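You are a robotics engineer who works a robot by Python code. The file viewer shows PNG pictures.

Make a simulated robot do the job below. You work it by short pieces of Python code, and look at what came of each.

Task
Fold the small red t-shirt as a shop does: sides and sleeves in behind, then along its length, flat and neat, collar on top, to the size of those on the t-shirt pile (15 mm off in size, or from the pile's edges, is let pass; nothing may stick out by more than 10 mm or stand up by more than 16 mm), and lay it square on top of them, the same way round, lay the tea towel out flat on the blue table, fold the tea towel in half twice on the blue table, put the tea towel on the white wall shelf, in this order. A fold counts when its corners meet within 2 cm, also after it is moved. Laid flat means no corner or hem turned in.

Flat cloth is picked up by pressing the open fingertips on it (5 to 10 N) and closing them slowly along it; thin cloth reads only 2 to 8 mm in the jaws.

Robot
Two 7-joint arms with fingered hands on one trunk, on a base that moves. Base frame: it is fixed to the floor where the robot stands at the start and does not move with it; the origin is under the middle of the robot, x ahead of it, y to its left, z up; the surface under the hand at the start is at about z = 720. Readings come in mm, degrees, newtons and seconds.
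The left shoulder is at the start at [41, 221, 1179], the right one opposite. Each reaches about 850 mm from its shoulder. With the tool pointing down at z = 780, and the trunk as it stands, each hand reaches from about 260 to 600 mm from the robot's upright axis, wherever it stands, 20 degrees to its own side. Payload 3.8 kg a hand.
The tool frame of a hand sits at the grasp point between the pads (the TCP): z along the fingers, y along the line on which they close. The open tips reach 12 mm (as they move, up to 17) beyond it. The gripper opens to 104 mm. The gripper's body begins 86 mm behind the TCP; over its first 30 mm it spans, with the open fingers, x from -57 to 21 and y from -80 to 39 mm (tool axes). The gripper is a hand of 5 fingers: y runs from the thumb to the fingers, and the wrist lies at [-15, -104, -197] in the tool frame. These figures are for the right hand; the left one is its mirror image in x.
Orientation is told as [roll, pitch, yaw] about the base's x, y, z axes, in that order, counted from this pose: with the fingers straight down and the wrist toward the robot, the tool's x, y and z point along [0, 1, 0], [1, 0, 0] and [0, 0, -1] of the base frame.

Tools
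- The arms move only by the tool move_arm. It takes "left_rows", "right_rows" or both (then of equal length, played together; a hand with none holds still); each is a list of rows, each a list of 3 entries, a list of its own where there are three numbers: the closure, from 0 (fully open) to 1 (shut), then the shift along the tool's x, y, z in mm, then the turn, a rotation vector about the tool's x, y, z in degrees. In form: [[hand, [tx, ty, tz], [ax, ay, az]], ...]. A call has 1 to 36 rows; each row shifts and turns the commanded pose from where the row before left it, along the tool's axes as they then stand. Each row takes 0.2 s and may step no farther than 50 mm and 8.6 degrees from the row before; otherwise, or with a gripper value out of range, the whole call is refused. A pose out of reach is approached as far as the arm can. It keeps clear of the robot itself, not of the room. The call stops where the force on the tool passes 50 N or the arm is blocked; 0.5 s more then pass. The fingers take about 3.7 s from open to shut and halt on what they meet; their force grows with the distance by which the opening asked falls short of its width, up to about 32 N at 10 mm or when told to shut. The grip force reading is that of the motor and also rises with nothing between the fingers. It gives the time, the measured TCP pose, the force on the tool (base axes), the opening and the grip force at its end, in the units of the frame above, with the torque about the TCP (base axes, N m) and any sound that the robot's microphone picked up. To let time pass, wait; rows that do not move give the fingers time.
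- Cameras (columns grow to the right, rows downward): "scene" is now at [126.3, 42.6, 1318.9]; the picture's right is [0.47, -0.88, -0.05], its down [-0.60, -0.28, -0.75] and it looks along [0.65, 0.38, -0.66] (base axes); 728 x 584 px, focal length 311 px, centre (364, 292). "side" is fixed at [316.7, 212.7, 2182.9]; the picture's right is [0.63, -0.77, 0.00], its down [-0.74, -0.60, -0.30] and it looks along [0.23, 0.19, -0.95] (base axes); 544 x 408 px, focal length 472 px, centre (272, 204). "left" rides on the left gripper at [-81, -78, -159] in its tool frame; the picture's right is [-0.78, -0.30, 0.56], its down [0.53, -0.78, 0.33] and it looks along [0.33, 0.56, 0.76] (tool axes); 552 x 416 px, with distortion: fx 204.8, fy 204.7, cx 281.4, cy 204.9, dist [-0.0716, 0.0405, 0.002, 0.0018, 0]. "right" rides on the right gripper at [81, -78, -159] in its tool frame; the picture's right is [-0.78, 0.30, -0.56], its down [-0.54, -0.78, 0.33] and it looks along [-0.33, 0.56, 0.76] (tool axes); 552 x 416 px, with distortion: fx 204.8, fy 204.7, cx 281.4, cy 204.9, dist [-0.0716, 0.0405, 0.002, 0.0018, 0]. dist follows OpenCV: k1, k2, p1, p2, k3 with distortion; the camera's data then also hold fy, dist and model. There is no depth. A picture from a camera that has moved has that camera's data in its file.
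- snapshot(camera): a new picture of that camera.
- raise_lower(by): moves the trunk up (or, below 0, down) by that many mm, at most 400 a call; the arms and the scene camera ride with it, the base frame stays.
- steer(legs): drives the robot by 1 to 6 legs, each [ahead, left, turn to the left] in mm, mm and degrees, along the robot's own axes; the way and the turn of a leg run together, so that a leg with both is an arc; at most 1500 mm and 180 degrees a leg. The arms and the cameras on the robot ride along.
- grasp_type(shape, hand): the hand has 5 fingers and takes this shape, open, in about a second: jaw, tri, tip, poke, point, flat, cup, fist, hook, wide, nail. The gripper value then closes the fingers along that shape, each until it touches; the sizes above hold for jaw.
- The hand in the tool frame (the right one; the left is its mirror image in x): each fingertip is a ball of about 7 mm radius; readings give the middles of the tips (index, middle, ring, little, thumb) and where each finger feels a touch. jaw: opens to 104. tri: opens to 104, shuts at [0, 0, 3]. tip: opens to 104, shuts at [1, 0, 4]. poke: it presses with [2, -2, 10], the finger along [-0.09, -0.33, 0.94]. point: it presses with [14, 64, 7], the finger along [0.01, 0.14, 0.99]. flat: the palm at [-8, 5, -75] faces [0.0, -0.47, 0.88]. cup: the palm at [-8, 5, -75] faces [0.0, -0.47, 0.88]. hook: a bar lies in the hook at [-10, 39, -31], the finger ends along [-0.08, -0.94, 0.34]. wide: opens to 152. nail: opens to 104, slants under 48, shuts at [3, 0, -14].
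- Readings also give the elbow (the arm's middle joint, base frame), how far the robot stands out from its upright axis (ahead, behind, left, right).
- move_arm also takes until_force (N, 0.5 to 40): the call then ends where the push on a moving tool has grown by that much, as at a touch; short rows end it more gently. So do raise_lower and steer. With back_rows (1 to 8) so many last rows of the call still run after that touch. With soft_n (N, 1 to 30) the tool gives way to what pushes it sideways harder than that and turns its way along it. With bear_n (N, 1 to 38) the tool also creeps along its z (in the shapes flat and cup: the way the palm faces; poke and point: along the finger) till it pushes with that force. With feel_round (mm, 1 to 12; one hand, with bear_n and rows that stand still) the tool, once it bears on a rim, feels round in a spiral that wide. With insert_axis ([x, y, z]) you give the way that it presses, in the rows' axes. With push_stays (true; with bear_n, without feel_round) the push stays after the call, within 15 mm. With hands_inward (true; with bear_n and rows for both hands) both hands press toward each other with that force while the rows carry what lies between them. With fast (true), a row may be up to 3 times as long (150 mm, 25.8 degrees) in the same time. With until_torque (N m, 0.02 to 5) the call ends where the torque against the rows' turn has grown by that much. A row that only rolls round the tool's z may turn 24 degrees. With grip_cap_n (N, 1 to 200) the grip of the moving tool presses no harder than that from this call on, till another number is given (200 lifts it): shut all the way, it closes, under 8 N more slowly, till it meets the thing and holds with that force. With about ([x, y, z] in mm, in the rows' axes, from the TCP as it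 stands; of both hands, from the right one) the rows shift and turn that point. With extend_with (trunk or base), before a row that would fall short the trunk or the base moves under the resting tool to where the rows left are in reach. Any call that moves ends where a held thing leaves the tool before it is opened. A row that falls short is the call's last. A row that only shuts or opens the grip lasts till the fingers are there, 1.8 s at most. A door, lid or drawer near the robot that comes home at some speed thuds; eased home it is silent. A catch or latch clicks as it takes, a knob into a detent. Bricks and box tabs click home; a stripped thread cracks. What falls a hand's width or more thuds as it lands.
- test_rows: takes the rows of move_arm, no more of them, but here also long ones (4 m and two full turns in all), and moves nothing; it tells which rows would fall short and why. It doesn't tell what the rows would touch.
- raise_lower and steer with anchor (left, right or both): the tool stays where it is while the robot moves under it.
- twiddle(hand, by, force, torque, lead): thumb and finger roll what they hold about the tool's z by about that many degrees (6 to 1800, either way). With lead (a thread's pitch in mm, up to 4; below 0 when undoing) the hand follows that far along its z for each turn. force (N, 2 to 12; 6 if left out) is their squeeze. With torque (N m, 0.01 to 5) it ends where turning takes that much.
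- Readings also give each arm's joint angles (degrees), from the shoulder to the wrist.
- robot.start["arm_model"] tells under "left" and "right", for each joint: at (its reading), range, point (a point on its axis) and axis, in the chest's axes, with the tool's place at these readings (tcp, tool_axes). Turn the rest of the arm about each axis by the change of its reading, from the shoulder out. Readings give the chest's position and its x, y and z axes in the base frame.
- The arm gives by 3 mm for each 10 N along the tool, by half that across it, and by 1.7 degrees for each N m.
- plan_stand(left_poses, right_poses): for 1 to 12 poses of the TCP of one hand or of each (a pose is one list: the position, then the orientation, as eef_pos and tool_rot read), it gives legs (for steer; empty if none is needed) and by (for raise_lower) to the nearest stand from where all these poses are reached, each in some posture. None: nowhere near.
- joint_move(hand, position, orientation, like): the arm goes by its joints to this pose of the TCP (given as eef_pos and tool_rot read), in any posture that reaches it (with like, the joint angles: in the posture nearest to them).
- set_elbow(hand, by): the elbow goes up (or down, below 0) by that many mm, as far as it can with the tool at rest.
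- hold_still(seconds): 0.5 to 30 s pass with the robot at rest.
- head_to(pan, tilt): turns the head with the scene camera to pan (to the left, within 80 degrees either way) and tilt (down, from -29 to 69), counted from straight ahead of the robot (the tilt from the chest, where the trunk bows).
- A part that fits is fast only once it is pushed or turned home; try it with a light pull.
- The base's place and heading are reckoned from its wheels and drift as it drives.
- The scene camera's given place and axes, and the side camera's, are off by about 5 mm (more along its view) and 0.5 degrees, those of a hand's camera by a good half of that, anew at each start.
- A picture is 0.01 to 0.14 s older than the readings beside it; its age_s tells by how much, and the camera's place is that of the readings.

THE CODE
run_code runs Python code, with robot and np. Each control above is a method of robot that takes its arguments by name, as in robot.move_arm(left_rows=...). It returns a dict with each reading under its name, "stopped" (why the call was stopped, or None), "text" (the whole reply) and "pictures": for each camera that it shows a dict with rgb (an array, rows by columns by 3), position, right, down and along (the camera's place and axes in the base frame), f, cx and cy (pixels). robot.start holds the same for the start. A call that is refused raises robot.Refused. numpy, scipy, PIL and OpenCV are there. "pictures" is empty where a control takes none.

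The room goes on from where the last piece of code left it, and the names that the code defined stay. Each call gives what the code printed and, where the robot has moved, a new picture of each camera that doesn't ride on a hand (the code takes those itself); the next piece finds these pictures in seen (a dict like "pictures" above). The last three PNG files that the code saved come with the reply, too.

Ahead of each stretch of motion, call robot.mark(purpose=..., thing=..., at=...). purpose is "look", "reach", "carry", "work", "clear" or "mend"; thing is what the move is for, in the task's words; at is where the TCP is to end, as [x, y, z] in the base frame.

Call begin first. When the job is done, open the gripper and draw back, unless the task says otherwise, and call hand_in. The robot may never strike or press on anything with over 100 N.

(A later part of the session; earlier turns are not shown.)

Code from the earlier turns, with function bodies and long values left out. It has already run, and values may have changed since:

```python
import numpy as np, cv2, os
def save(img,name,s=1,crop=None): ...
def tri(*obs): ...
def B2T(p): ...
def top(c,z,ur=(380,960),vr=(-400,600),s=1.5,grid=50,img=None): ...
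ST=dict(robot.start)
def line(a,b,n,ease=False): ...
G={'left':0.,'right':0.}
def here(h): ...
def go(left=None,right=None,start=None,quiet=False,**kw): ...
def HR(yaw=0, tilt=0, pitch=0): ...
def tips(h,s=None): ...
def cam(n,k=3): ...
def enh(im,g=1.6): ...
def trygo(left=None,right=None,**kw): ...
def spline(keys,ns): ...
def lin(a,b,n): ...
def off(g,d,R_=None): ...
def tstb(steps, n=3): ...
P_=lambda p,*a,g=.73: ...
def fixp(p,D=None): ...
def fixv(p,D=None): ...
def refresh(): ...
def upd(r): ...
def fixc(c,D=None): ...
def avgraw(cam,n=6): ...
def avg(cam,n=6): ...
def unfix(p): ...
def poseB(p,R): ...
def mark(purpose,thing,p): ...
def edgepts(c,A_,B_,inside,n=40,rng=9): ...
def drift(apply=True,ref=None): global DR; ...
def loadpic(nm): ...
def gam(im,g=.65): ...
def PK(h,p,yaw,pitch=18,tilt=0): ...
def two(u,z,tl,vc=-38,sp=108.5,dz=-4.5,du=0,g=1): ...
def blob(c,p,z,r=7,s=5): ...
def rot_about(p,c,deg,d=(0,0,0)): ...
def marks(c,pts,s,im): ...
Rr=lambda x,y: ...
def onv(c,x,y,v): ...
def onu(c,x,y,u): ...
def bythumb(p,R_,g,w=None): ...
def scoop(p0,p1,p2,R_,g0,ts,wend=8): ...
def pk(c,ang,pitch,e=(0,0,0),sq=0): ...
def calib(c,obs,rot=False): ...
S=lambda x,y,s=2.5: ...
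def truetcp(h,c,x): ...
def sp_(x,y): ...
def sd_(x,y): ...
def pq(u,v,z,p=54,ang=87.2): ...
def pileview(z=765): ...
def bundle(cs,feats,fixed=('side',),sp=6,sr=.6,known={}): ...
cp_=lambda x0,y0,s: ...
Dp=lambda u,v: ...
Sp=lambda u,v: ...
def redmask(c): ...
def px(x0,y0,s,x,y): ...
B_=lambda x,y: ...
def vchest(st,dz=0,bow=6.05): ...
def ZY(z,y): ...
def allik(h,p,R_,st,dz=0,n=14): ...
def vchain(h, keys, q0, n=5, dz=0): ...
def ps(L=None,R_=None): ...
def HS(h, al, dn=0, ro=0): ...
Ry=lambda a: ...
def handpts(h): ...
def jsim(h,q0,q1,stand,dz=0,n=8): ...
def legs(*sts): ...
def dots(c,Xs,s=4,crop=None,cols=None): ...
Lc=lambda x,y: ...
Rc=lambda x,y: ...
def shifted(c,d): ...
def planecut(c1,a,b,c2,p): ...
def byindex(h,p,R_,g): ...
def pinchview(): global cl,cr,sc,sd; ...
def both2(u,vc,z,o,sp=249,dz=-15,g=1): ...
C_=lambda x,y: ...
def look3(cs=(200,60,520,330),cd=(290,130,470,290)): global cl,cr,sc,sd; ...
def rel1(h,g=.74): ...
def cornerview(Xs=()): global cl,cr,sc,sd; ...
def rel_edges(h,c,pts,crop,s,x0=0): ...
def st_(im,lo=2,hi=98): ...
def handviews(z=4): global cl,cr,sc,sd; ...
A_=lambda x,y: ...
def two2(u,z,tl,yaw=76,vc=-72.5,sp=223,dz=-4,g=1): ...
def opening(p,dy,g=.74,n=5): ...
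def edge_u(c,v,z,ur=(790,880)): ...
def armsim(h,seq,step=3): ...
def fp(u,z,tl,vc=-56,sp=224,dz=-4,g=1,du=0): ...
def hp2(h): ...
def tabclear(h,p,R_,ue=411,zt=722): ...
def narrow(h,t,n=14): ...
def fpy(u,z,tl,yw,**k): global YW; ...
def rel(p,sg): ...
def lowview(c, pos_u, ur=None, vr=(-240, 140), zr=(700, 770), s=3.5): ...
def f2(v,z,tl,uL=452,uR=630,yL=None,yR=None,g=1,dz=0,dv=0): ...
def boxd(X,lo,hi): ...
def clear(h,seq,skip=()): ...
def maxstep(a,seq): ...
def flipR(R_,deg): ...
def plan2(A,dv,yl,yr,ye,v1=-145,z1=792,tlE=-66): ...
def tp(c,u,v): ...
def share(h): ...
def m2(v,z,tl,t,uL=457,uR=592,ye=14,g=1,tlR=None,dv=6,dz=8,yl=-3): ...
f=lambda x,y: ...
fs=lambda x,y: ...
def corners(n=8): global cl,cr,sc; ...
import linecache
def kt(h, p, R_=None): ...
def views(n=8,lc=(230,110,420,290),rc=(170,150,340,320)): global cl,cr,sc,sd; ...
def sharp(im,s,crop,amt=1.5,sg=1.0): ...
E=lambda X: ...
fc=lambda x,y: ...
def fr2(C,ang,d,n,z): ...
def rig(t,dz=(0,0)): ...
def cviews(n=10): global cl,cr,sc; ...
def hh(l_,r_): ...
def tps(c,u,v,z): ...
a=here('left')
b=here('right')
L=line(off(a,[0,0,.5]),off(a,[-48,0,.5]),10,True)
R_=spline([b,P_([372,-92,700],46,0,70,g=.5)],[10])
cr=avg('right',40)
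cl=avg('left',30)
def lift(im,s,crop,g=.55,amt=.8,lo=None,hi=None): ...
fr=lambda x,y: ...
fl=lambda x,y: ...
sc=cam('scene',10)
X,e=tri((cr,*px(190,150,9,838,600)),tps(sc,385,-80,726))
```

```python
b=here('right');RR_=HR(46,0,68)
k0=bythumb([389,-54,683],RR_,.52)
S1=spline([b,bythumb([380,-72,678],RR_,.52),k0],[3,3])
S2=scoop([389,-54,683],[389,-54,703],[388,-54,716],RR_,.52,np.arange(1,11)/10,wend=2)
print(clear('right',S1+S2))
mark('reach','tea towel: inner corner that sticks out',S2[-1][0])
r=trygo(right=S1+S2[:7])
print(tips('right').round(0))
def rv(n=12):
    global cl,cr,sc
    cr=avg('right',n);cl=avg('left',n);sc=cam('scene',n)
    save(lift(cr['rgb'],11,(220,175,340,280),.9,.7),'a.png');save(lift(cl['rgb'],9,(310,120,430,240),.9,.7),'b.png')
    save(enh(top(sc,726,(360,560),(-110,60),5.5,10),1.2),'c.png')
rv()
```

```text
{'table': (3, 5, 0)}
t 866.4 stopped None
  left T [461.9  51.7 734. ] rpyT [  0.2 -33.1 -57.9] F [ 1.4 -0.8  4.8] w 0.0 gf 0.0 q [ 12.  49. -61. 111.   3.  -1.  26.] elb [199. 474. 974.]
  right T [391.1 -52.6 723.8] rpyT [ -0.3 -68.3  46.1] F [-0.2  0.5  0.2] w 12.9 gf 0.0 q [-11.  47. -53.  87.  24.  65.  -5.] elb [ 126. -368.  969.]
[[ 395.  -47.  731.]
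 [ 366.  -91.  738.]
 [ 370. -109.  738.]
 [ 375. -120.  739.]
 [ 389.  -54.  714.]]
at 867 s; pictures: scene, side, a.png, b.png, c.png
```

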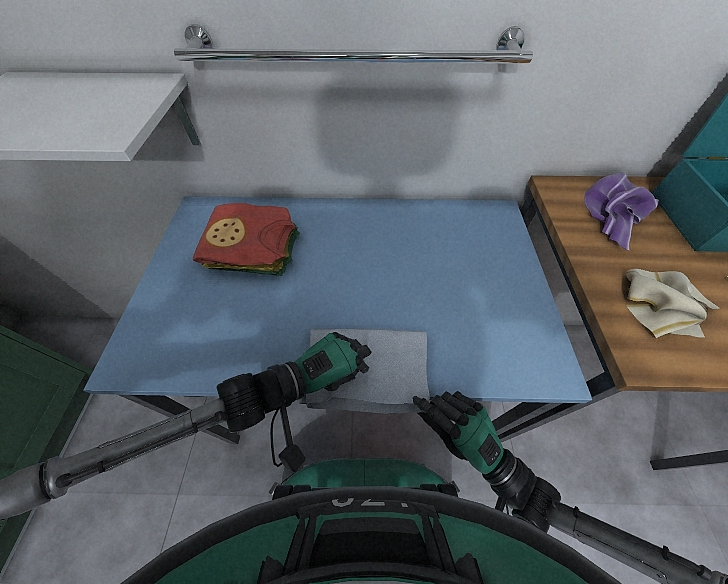

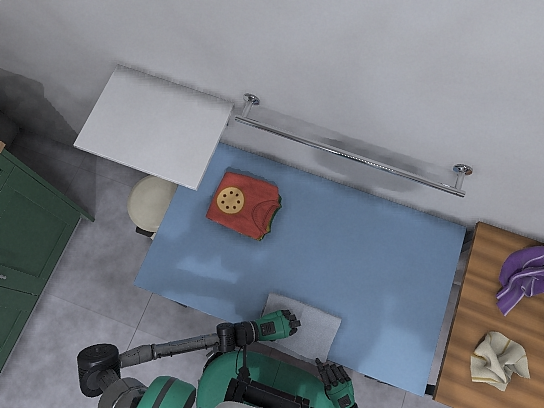

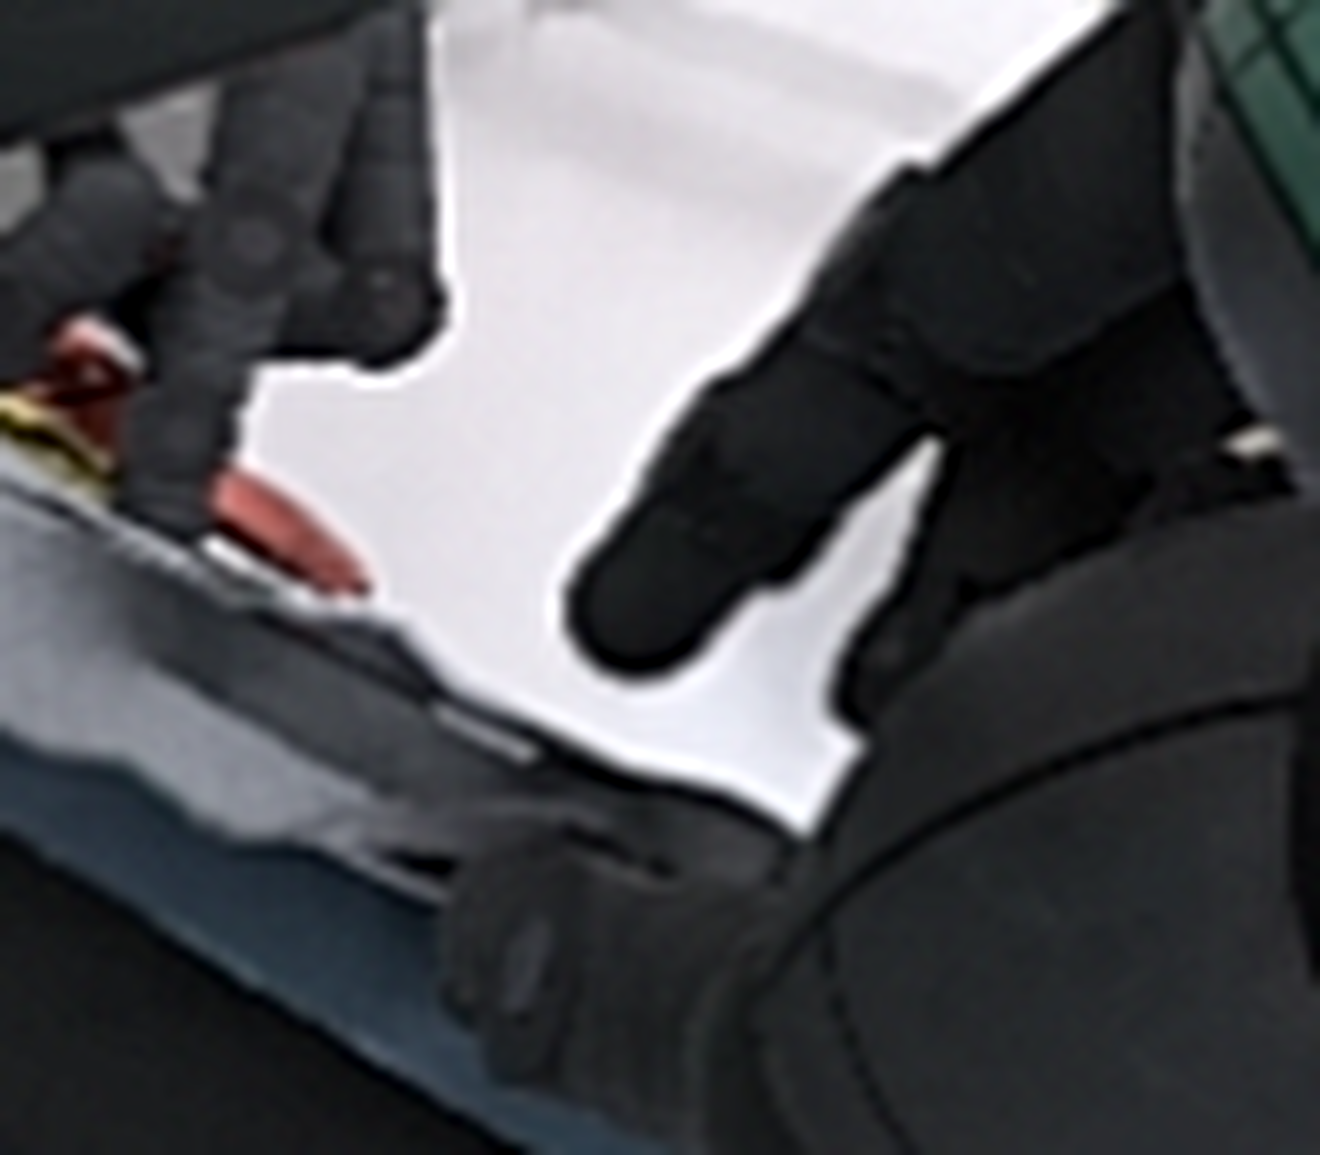

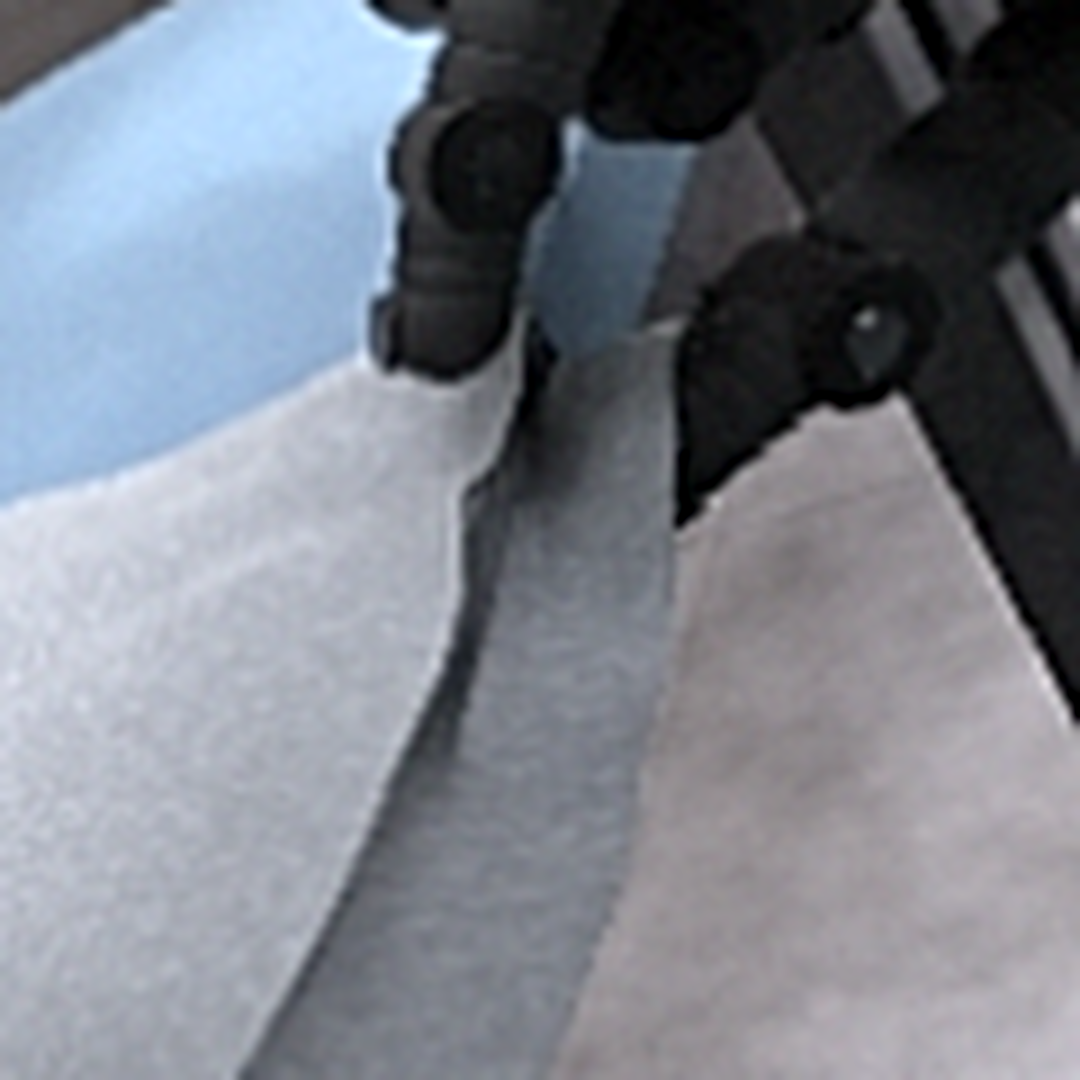

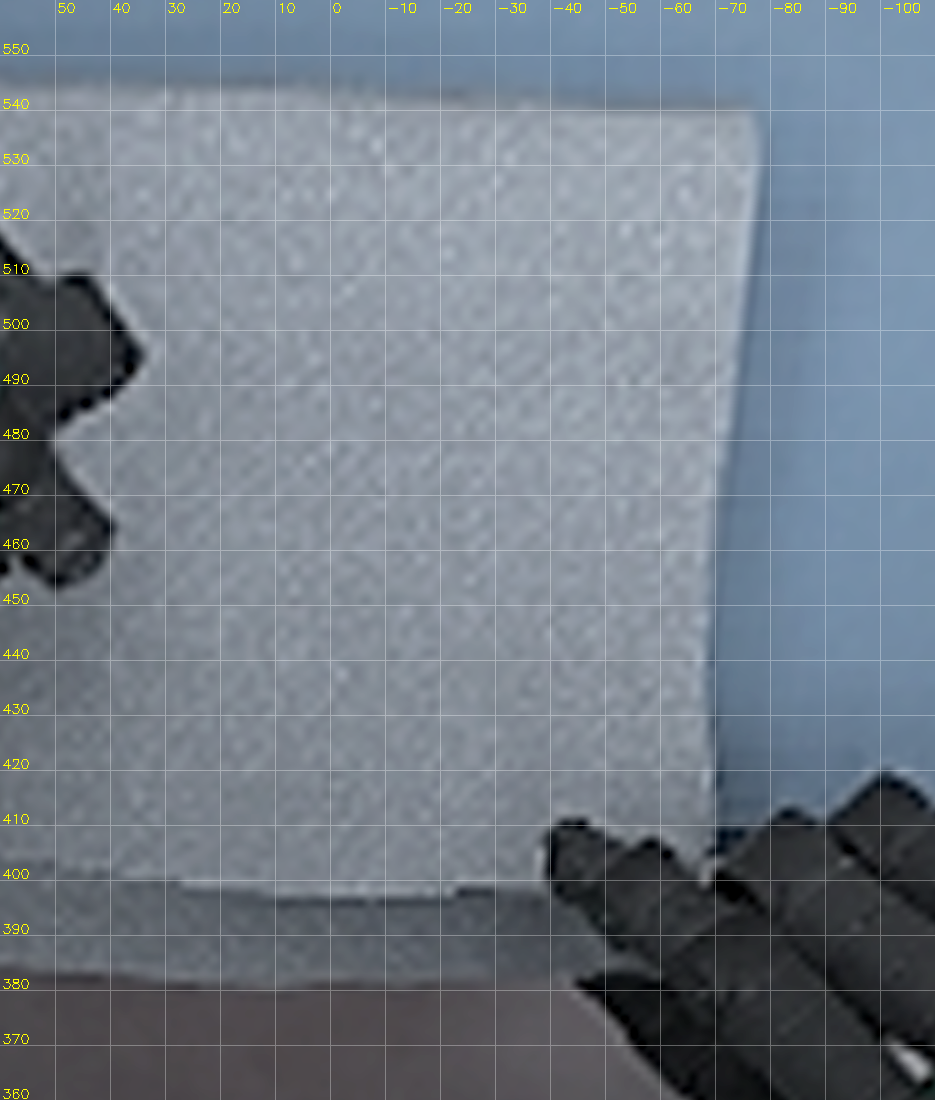

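```python
b=here('right');k=bythumb([388,-54,716],RR_,1,2)
go(right=lin(b,k,2)+[k]*3,quiet=True);print(ST['right_opening'] if 'right_opening' in ST else '',tips('right').round(0)[[0,4]])
b=here('right')
mark('work','tea towel: lift the inner corner',b[0]+[4,0,16])
go(right=line(b,off(b,[3,0,16]),4))
rv()
```

```text
[[372. -61. 708.]
 [394. -57. 735.]]
t 869.4 stopped None
  left T [461.1  52.2 733. ] rpyT [  0.1 -32.9 -57.9] F [ 0.2 -0.6  2.7] w 0.0 gf 0.1 q [ 12.  49. -61. 111.   3.  -1.  26.] elb [199. 474. 974.]
  right T [392.1 -52.6 740.4] rpyT [  0.6 -67.9  45.3] F [-0.5  0.6  0. ] w 0.0 gf 32.1 q [-12.  49. -52.  92.  26.  63.  -6.] elb [ 123. -379.  980.]
at 873 s; pictures: scene, side, a.png, b.png, c.png
```

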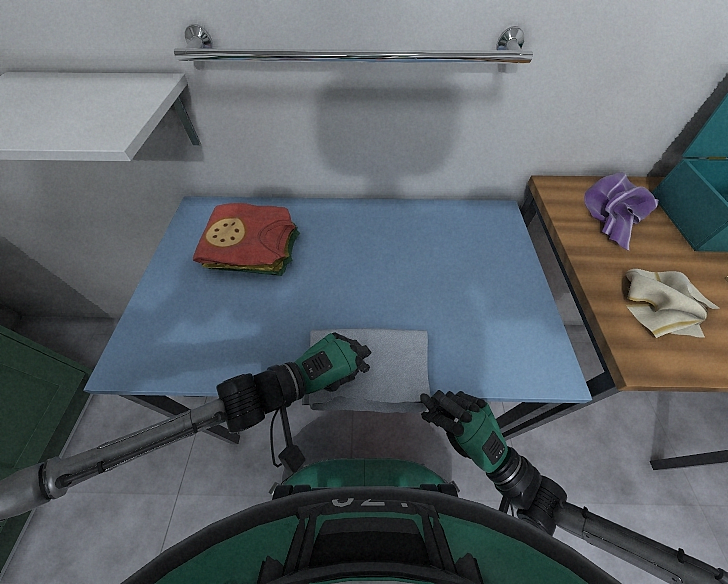

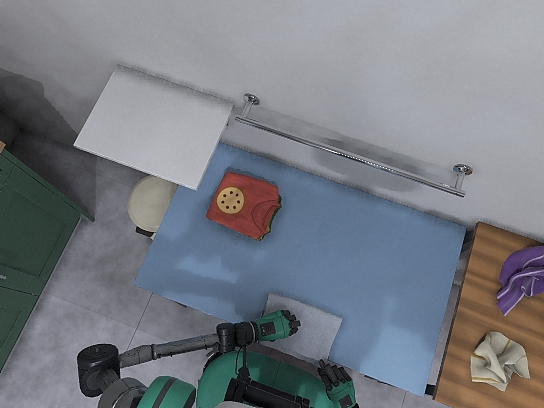

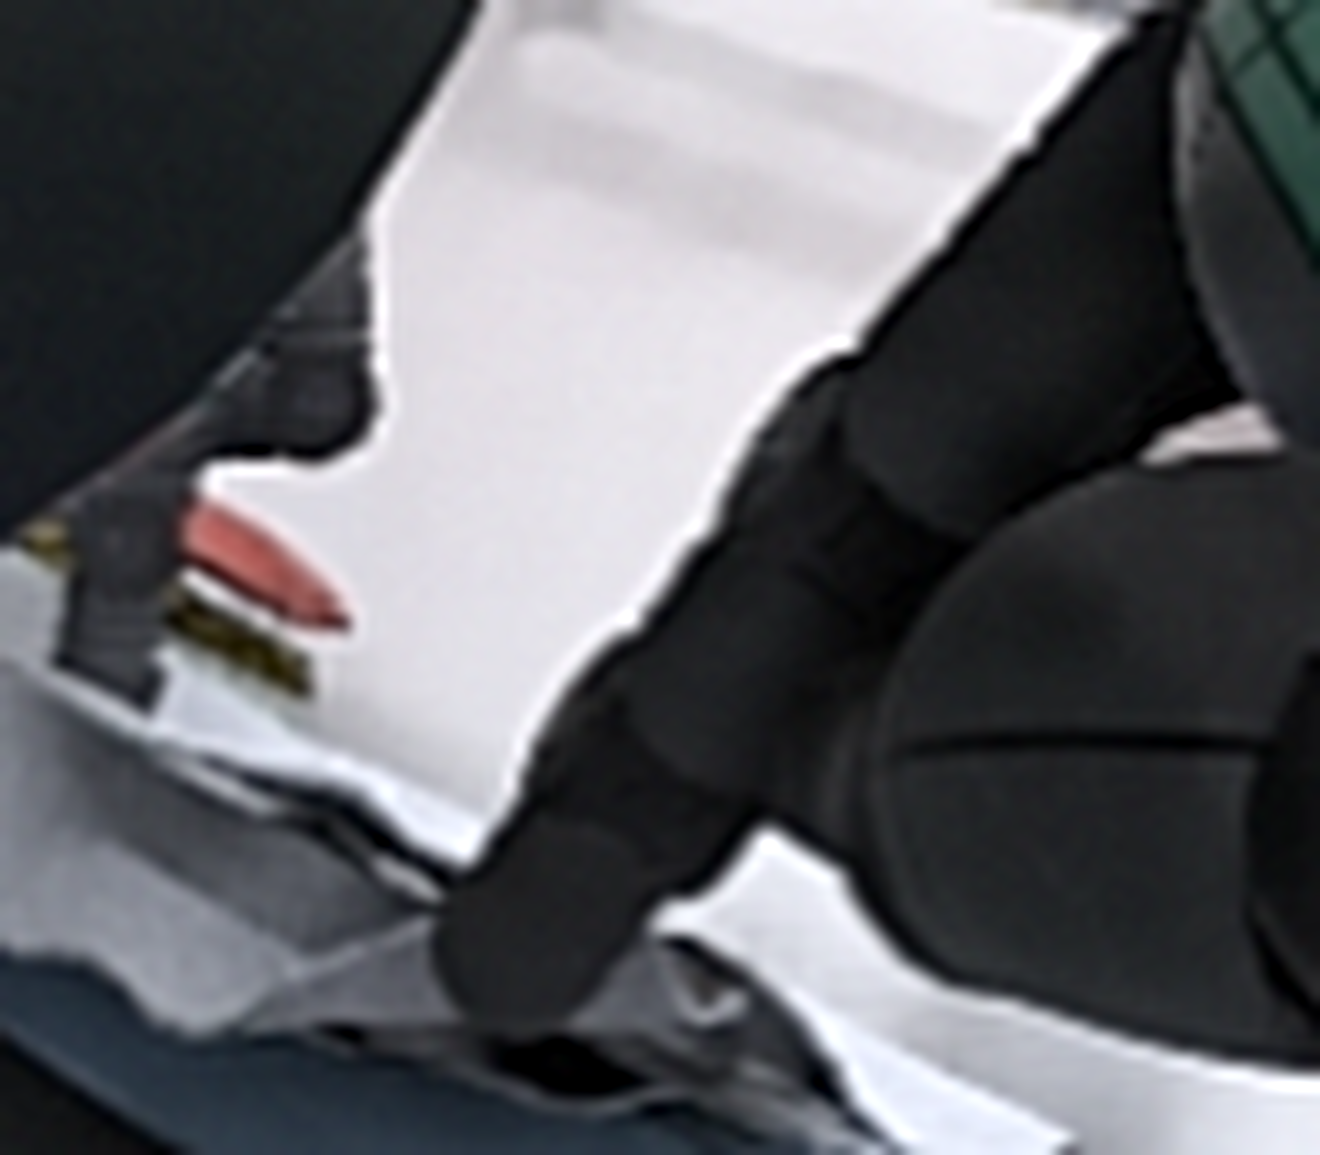

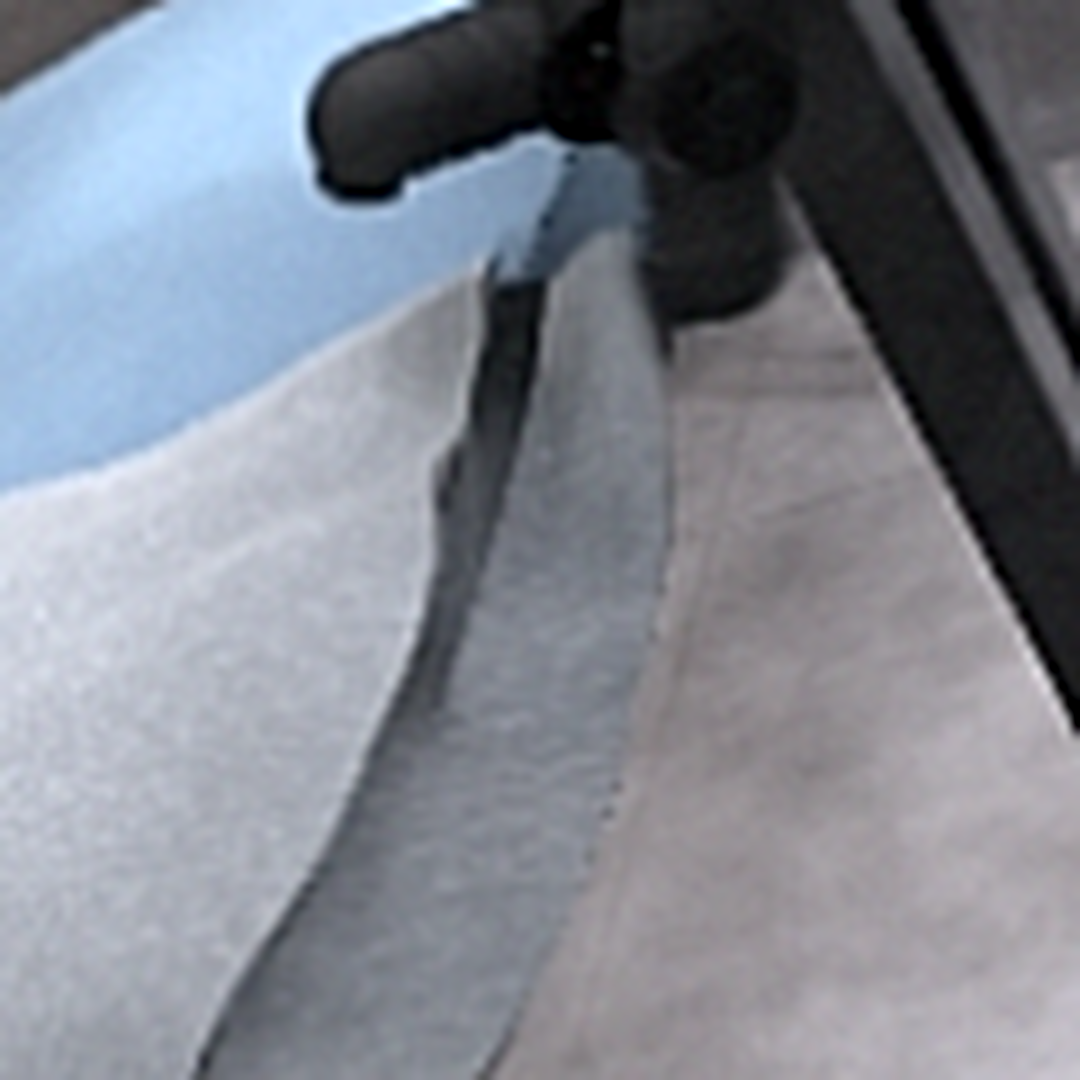

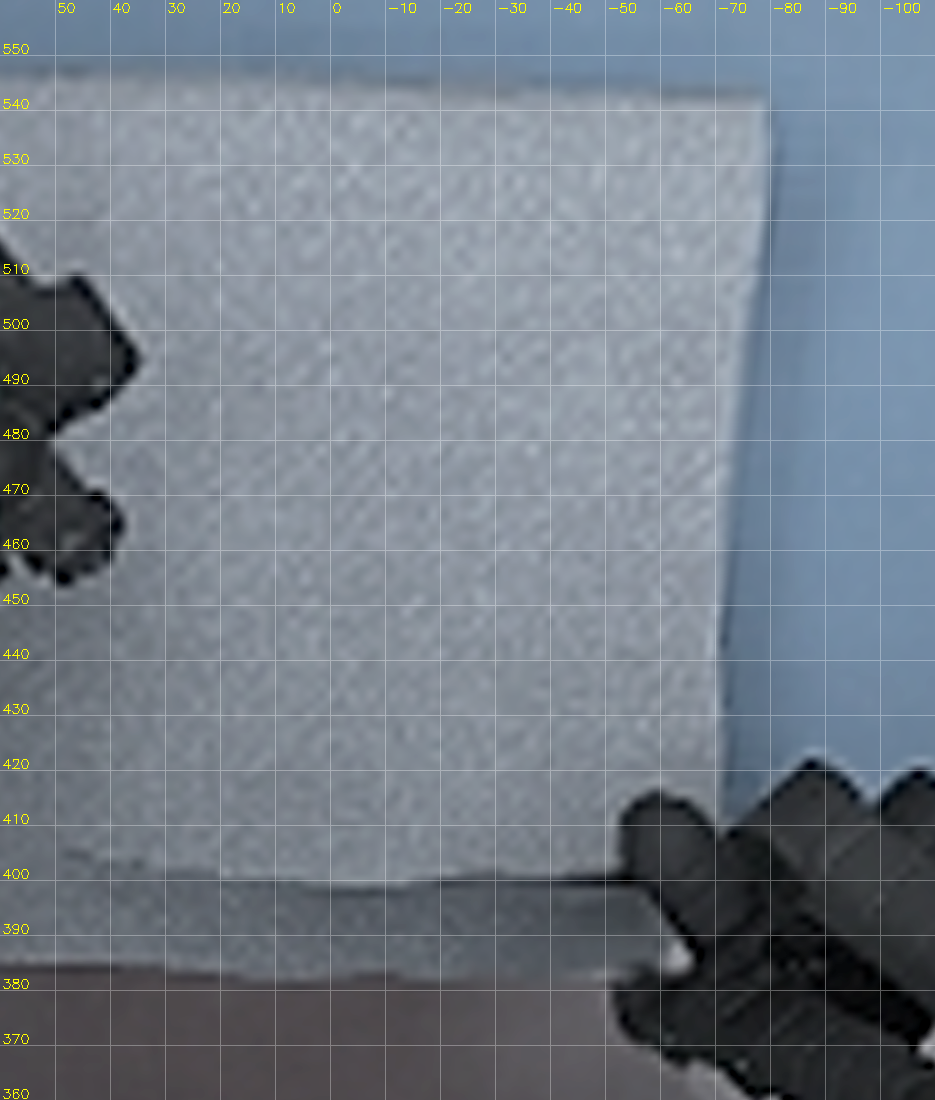

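```python
cr=avg('right',30);cl=avg('left',20)
save(lift(cr['rgb'],18,(228,240,312,295),.8,.7,hi=215),'a.png')
save(lift(cl['rgb'],16,(345,125,405,205),.8,.7),'b.png')
print(tips('right').round(0));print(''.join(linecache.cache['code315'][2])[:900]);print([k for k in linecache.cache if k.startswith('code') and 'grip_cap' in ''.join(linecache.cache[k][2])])
```

```text
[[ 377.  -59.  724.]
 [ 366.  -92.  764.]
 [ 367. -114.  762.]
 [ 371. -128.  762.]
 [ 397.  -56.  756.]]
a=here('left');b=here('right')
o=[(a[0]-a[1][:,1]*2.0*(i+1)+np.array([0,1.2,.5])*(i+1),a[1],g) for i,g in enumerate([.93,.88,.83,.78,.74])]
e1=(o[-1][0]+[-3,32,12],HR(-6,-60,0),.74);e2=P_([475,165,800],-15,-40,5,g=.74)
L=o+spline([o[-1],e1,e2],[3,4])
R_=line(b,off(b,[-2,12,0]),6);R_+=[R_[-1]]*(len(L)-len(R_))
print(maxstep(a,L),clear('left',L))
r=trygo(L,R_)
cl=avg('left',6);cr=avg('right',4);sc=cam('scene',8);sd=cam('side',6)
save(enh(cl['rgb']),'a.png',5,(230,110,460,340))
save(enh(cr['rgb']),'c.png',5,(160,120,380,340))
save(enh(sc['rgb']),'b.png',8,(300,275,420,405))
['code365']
at 879 s; pictures: a.png, b.png
```

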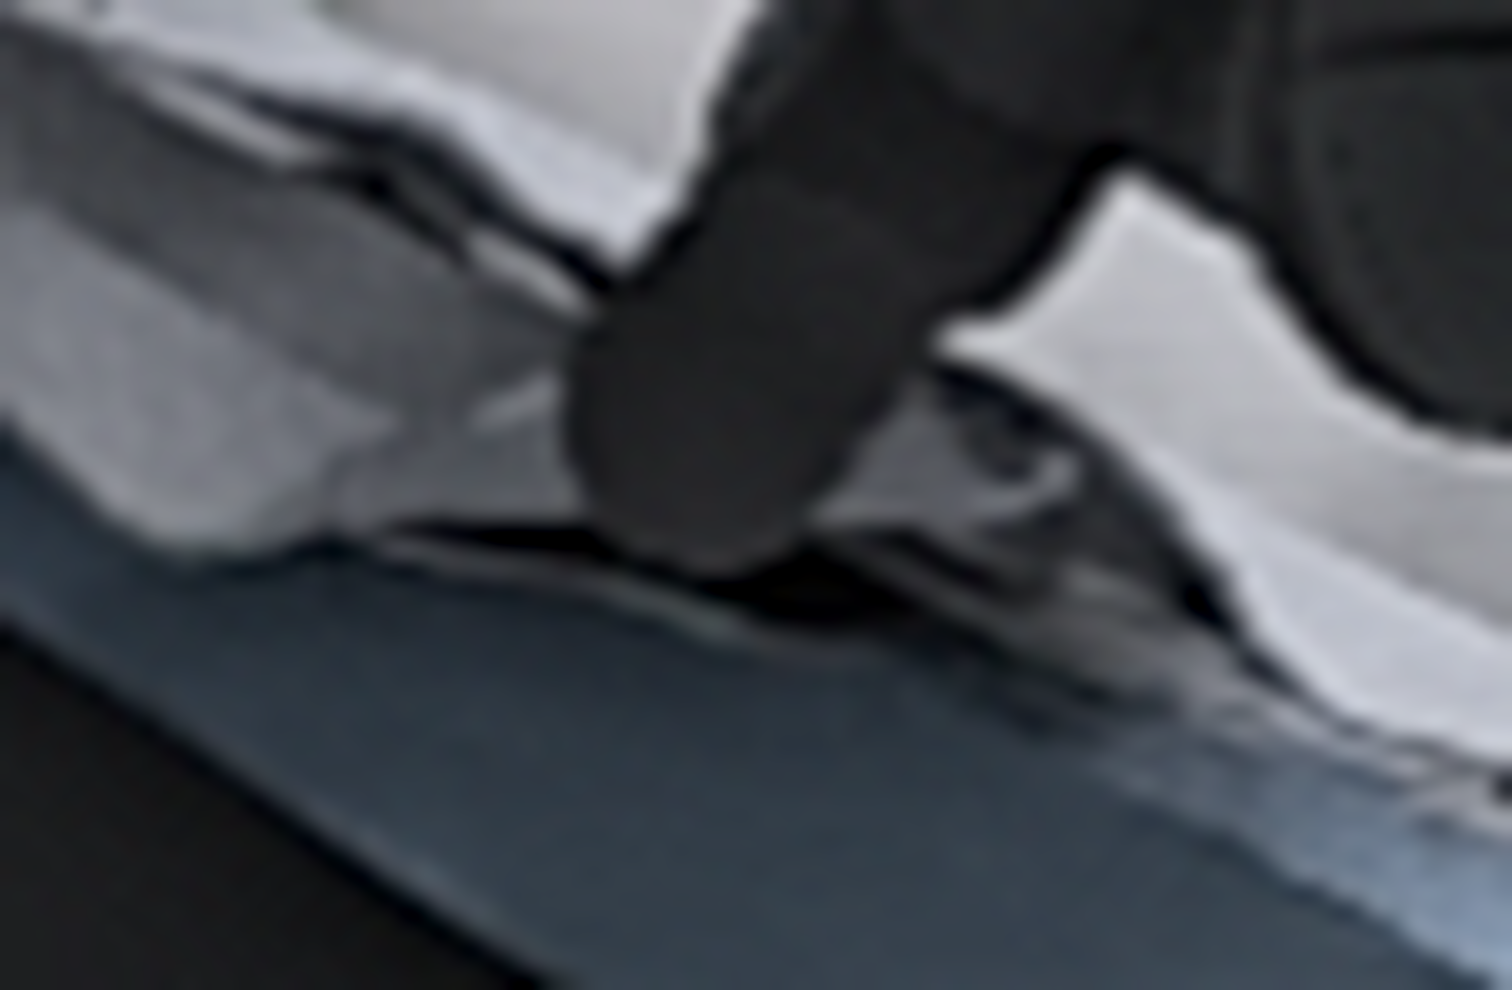

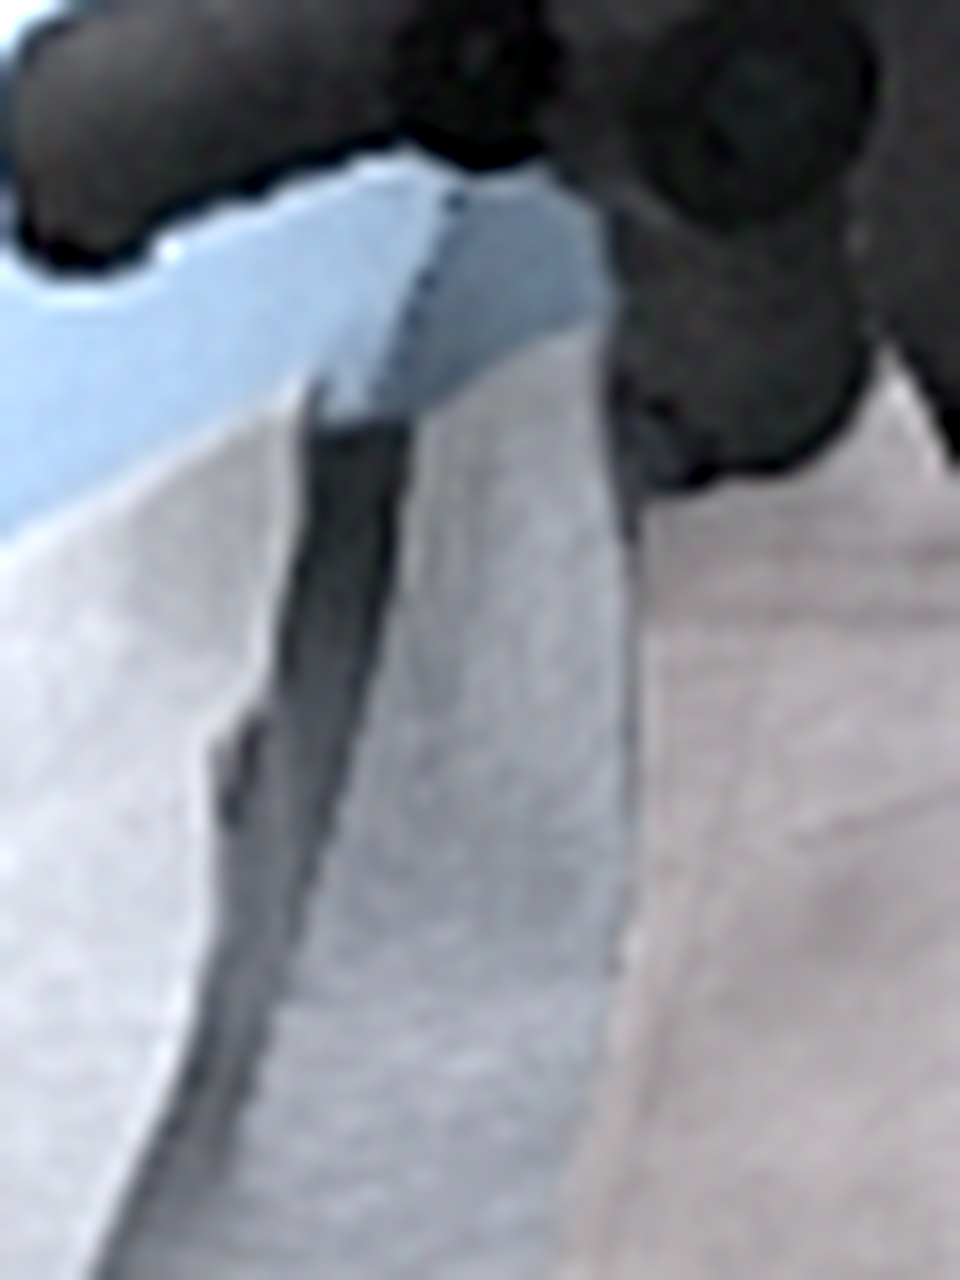

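```python
b=here('right');zh=np.array([np.cos(np.radians(46)),np.sin(np.radians(46)),0])
mark('mend','tea towel: inner corner that slipped from the pinch',b[0]+[-28,-18,-6])
k=off(b,[-24,-14,-4]);k2=P_(b[0]+[-30,-20,-22],40,0,68,g=.6)
go(right=line(b,k,3)+lin(k,k2,4))
print(tips('right').round(0))
upd(robot.grasp_type(shape='tri',hand='right'));G['right']=0.
print(np.array(ST['right_fingertips']))
rv()
```

```text
t 880.9 stopped None
  left T [461.   52.2 733. ] rpyT [  0.1 -32.9 -57.9] F [ 0.3 -0.5  3.4] w 0.0 gf 0.1 q [ 12.  49. -61. 111.   3.  -1.  26.] elb [199. 474. 974.]
  right T [367.7 -66.9 736.3] rpyT [  0.7 -67.9  45.2] F [-0.4  0.4  0.1] w 36.7 gf 0.1 q [-19.  49. -47.  91.  21.  66.  -4.] elb [ 103. -377.  985.]
[[ 376.  -56.  756.]
 [ 344. -105.  753.]
 [ 347. -124.  752.]
 [ 350. -138.  754.]
 [ 366.  -75.  717.]]
[[  7.9  58.6   3.4]
 [ -9.4  54.4   3.8]
 [-25.   -7.2 -55.6]
 [-36.   -7.9 -61.2]
 [ -0.5 -59.9   1. ]]
at 885 s; pictures: scene, side, a.png, b.png, c.png
```

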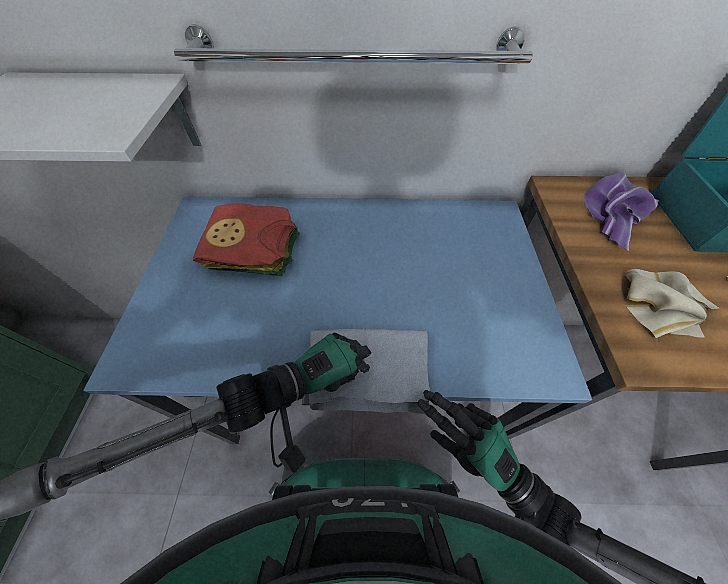

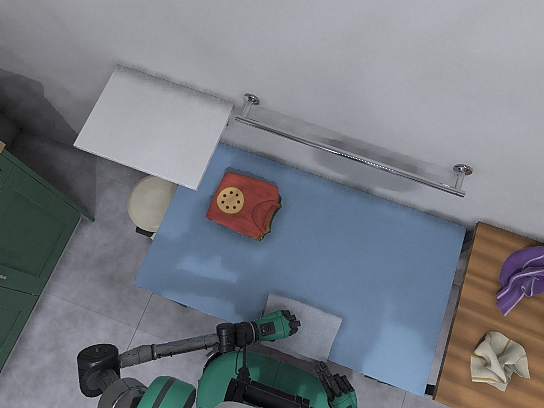

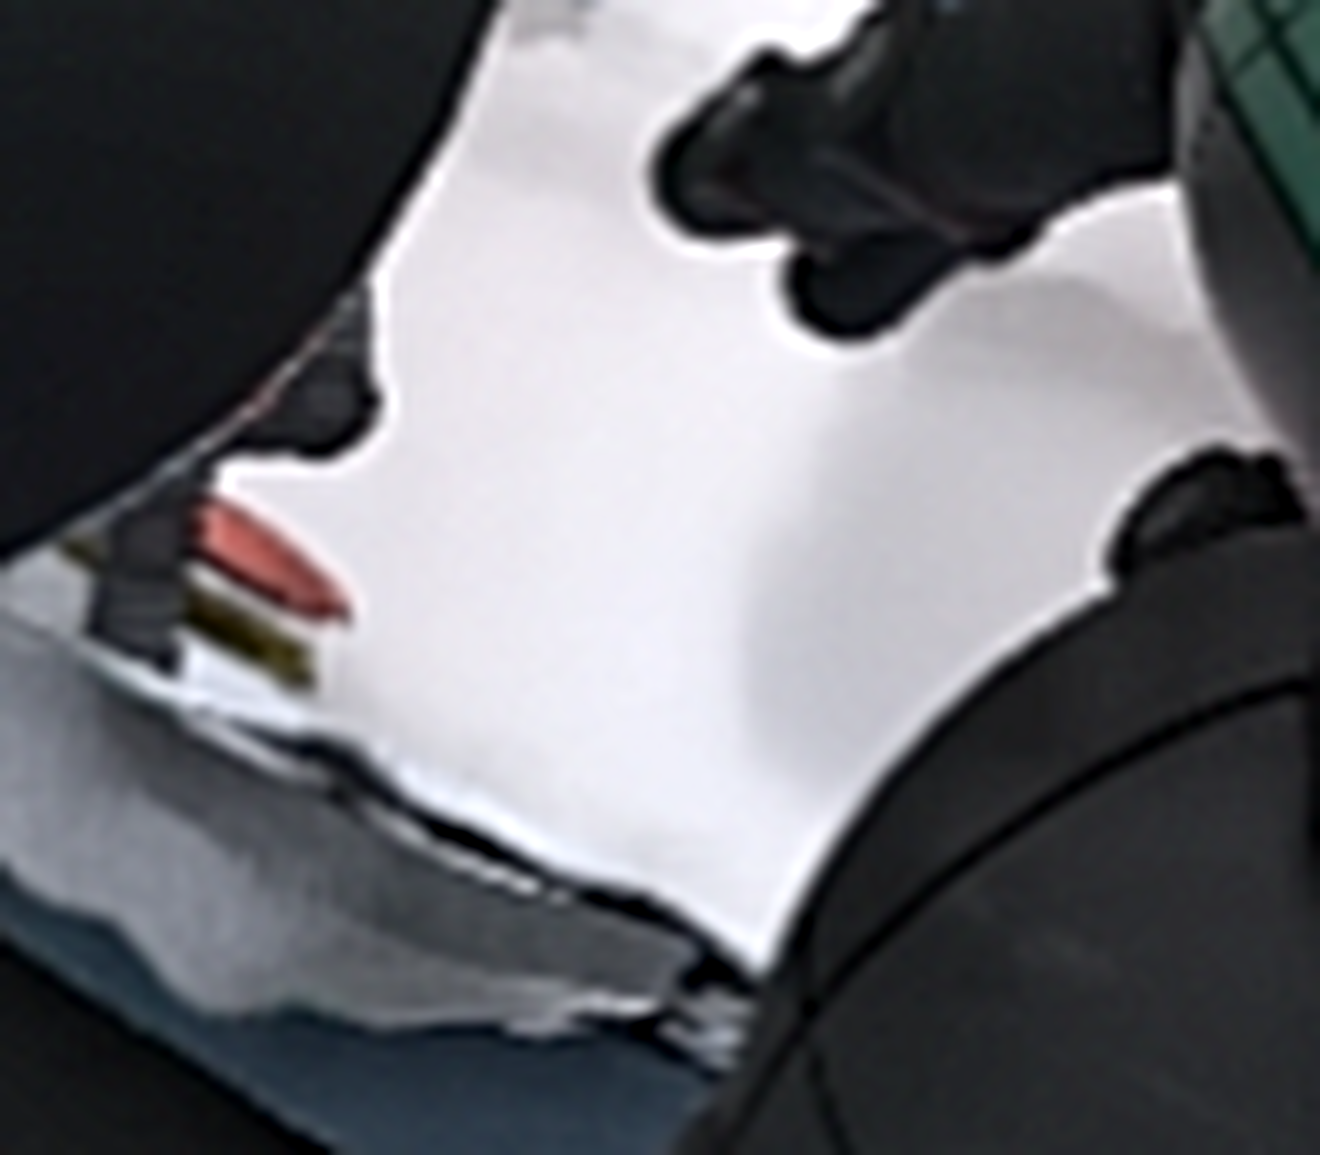

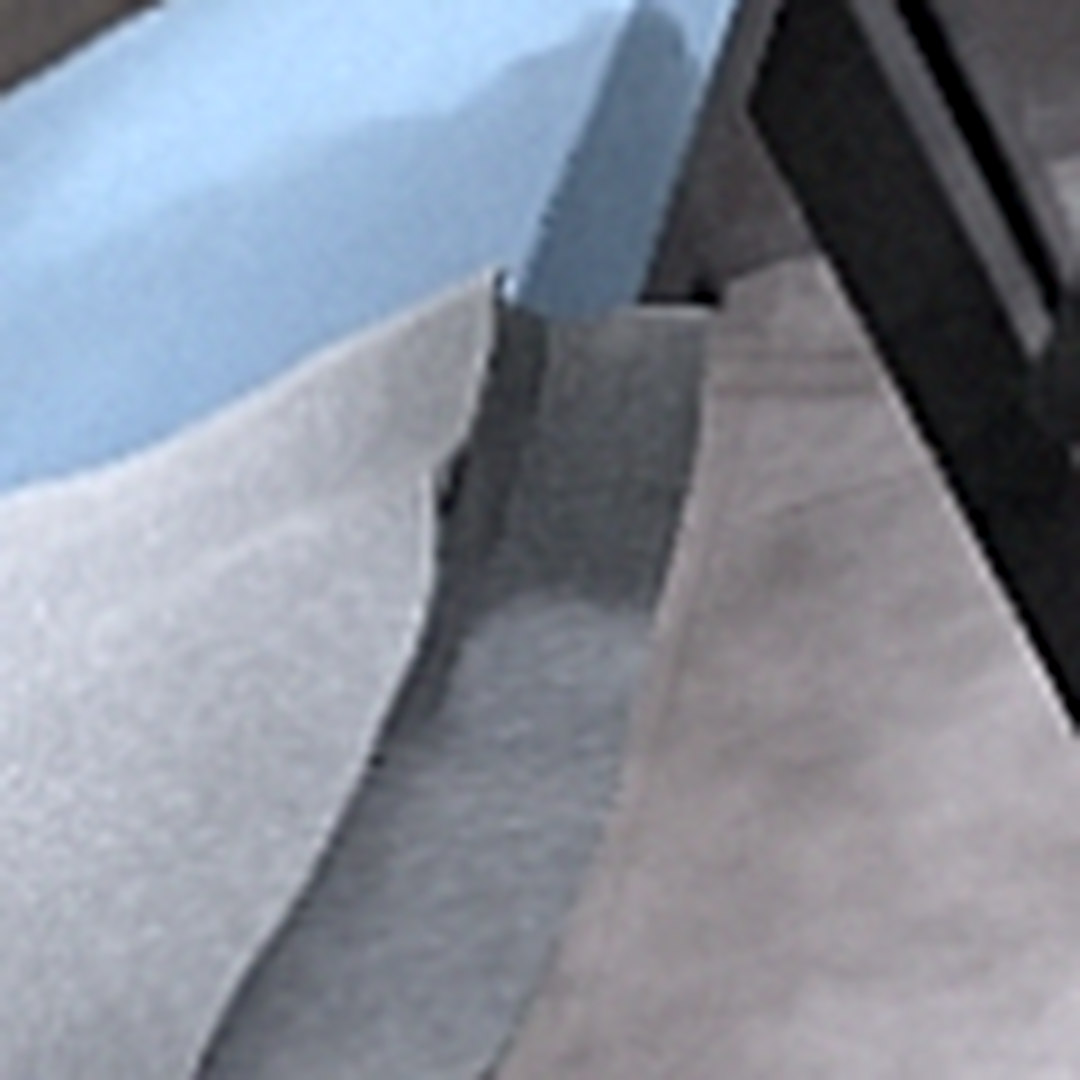

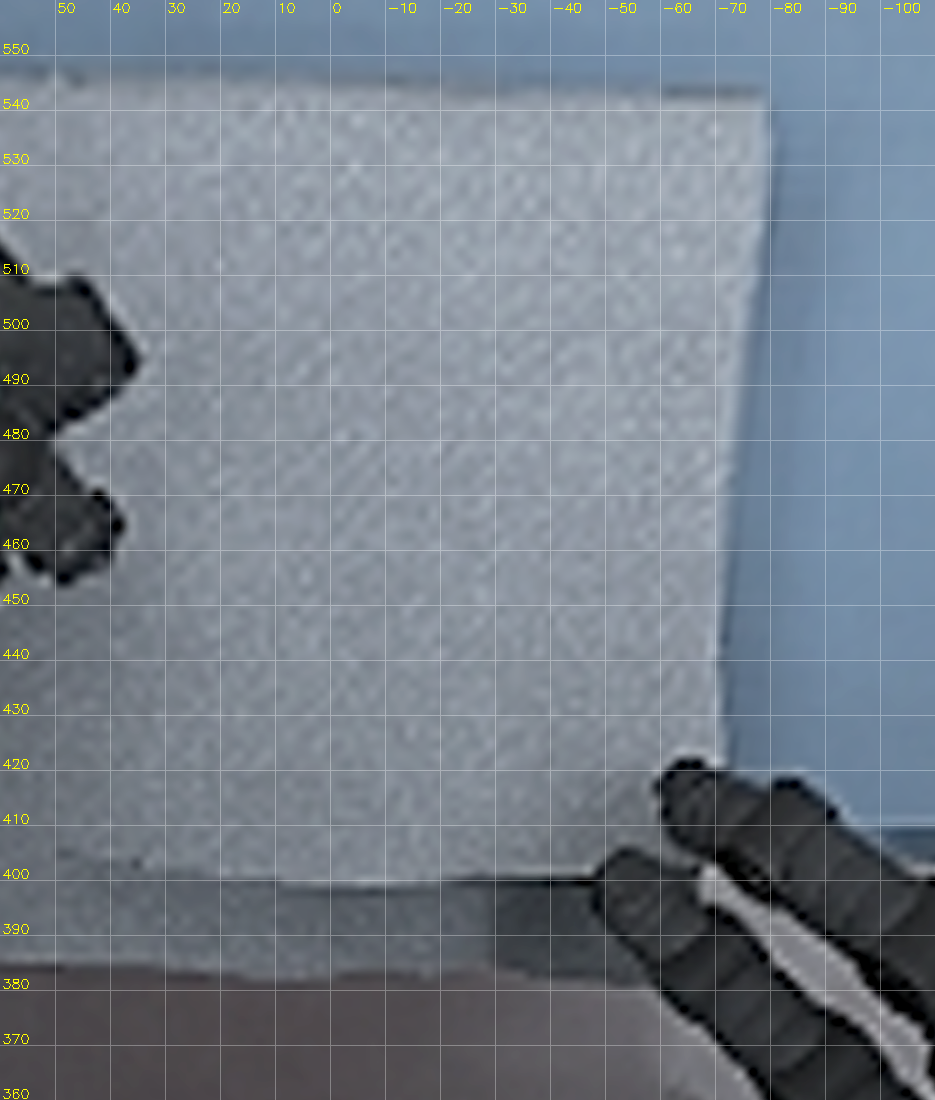

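```python
b=here('right');RR_=HR(45,0,64)
k0=bythumb([389,-53,697],RR_,.55)
S1=line(b,k0,10)
S2=scoop([389,-53,697],[390,-53,708],[390,-53,714],RR_,.55,np.arange(1,9)/8,wend=2)
print(clear('right',S1+S2))
mark('reach','tea towel: inner corner that sticks out',S2[-1][0])
r=trygo(right=S1+S2+[S2[-1]]*3)
print(tips('right').round(0))
rv(8)
```

```text
{'table': (5, 9, 0)}
t 890.0 stopped None
  left T [461.1  52.1 733. ] rpyT [  0.1 -33.  -57.9] F [ 0.6 -1.   3.3] w 0.0 gf 0.1 q [ 12.  49. -61. 111.   3.  -1.  26.] elb [199. 474. 974.]
  right T [390.1 -51.8 722.1] rpyT [ -1.1 -63.9  45.9] F [-0.8  0.6  1.1] w 0.0 gf 32.0 q [-17.  46. -46.  91.  22.  58.  -4.] elb [ 107. -370.  976.]
[[ 386.  -43.  721.]
 [ 400.  -55.  722.]
 [ 367. -109.  742.]
 [ 372. -121.  744.]
 [ 390.  -51.  716.]]
at 892 s; pictures: scene, side, a.png, b.png, c.png
```

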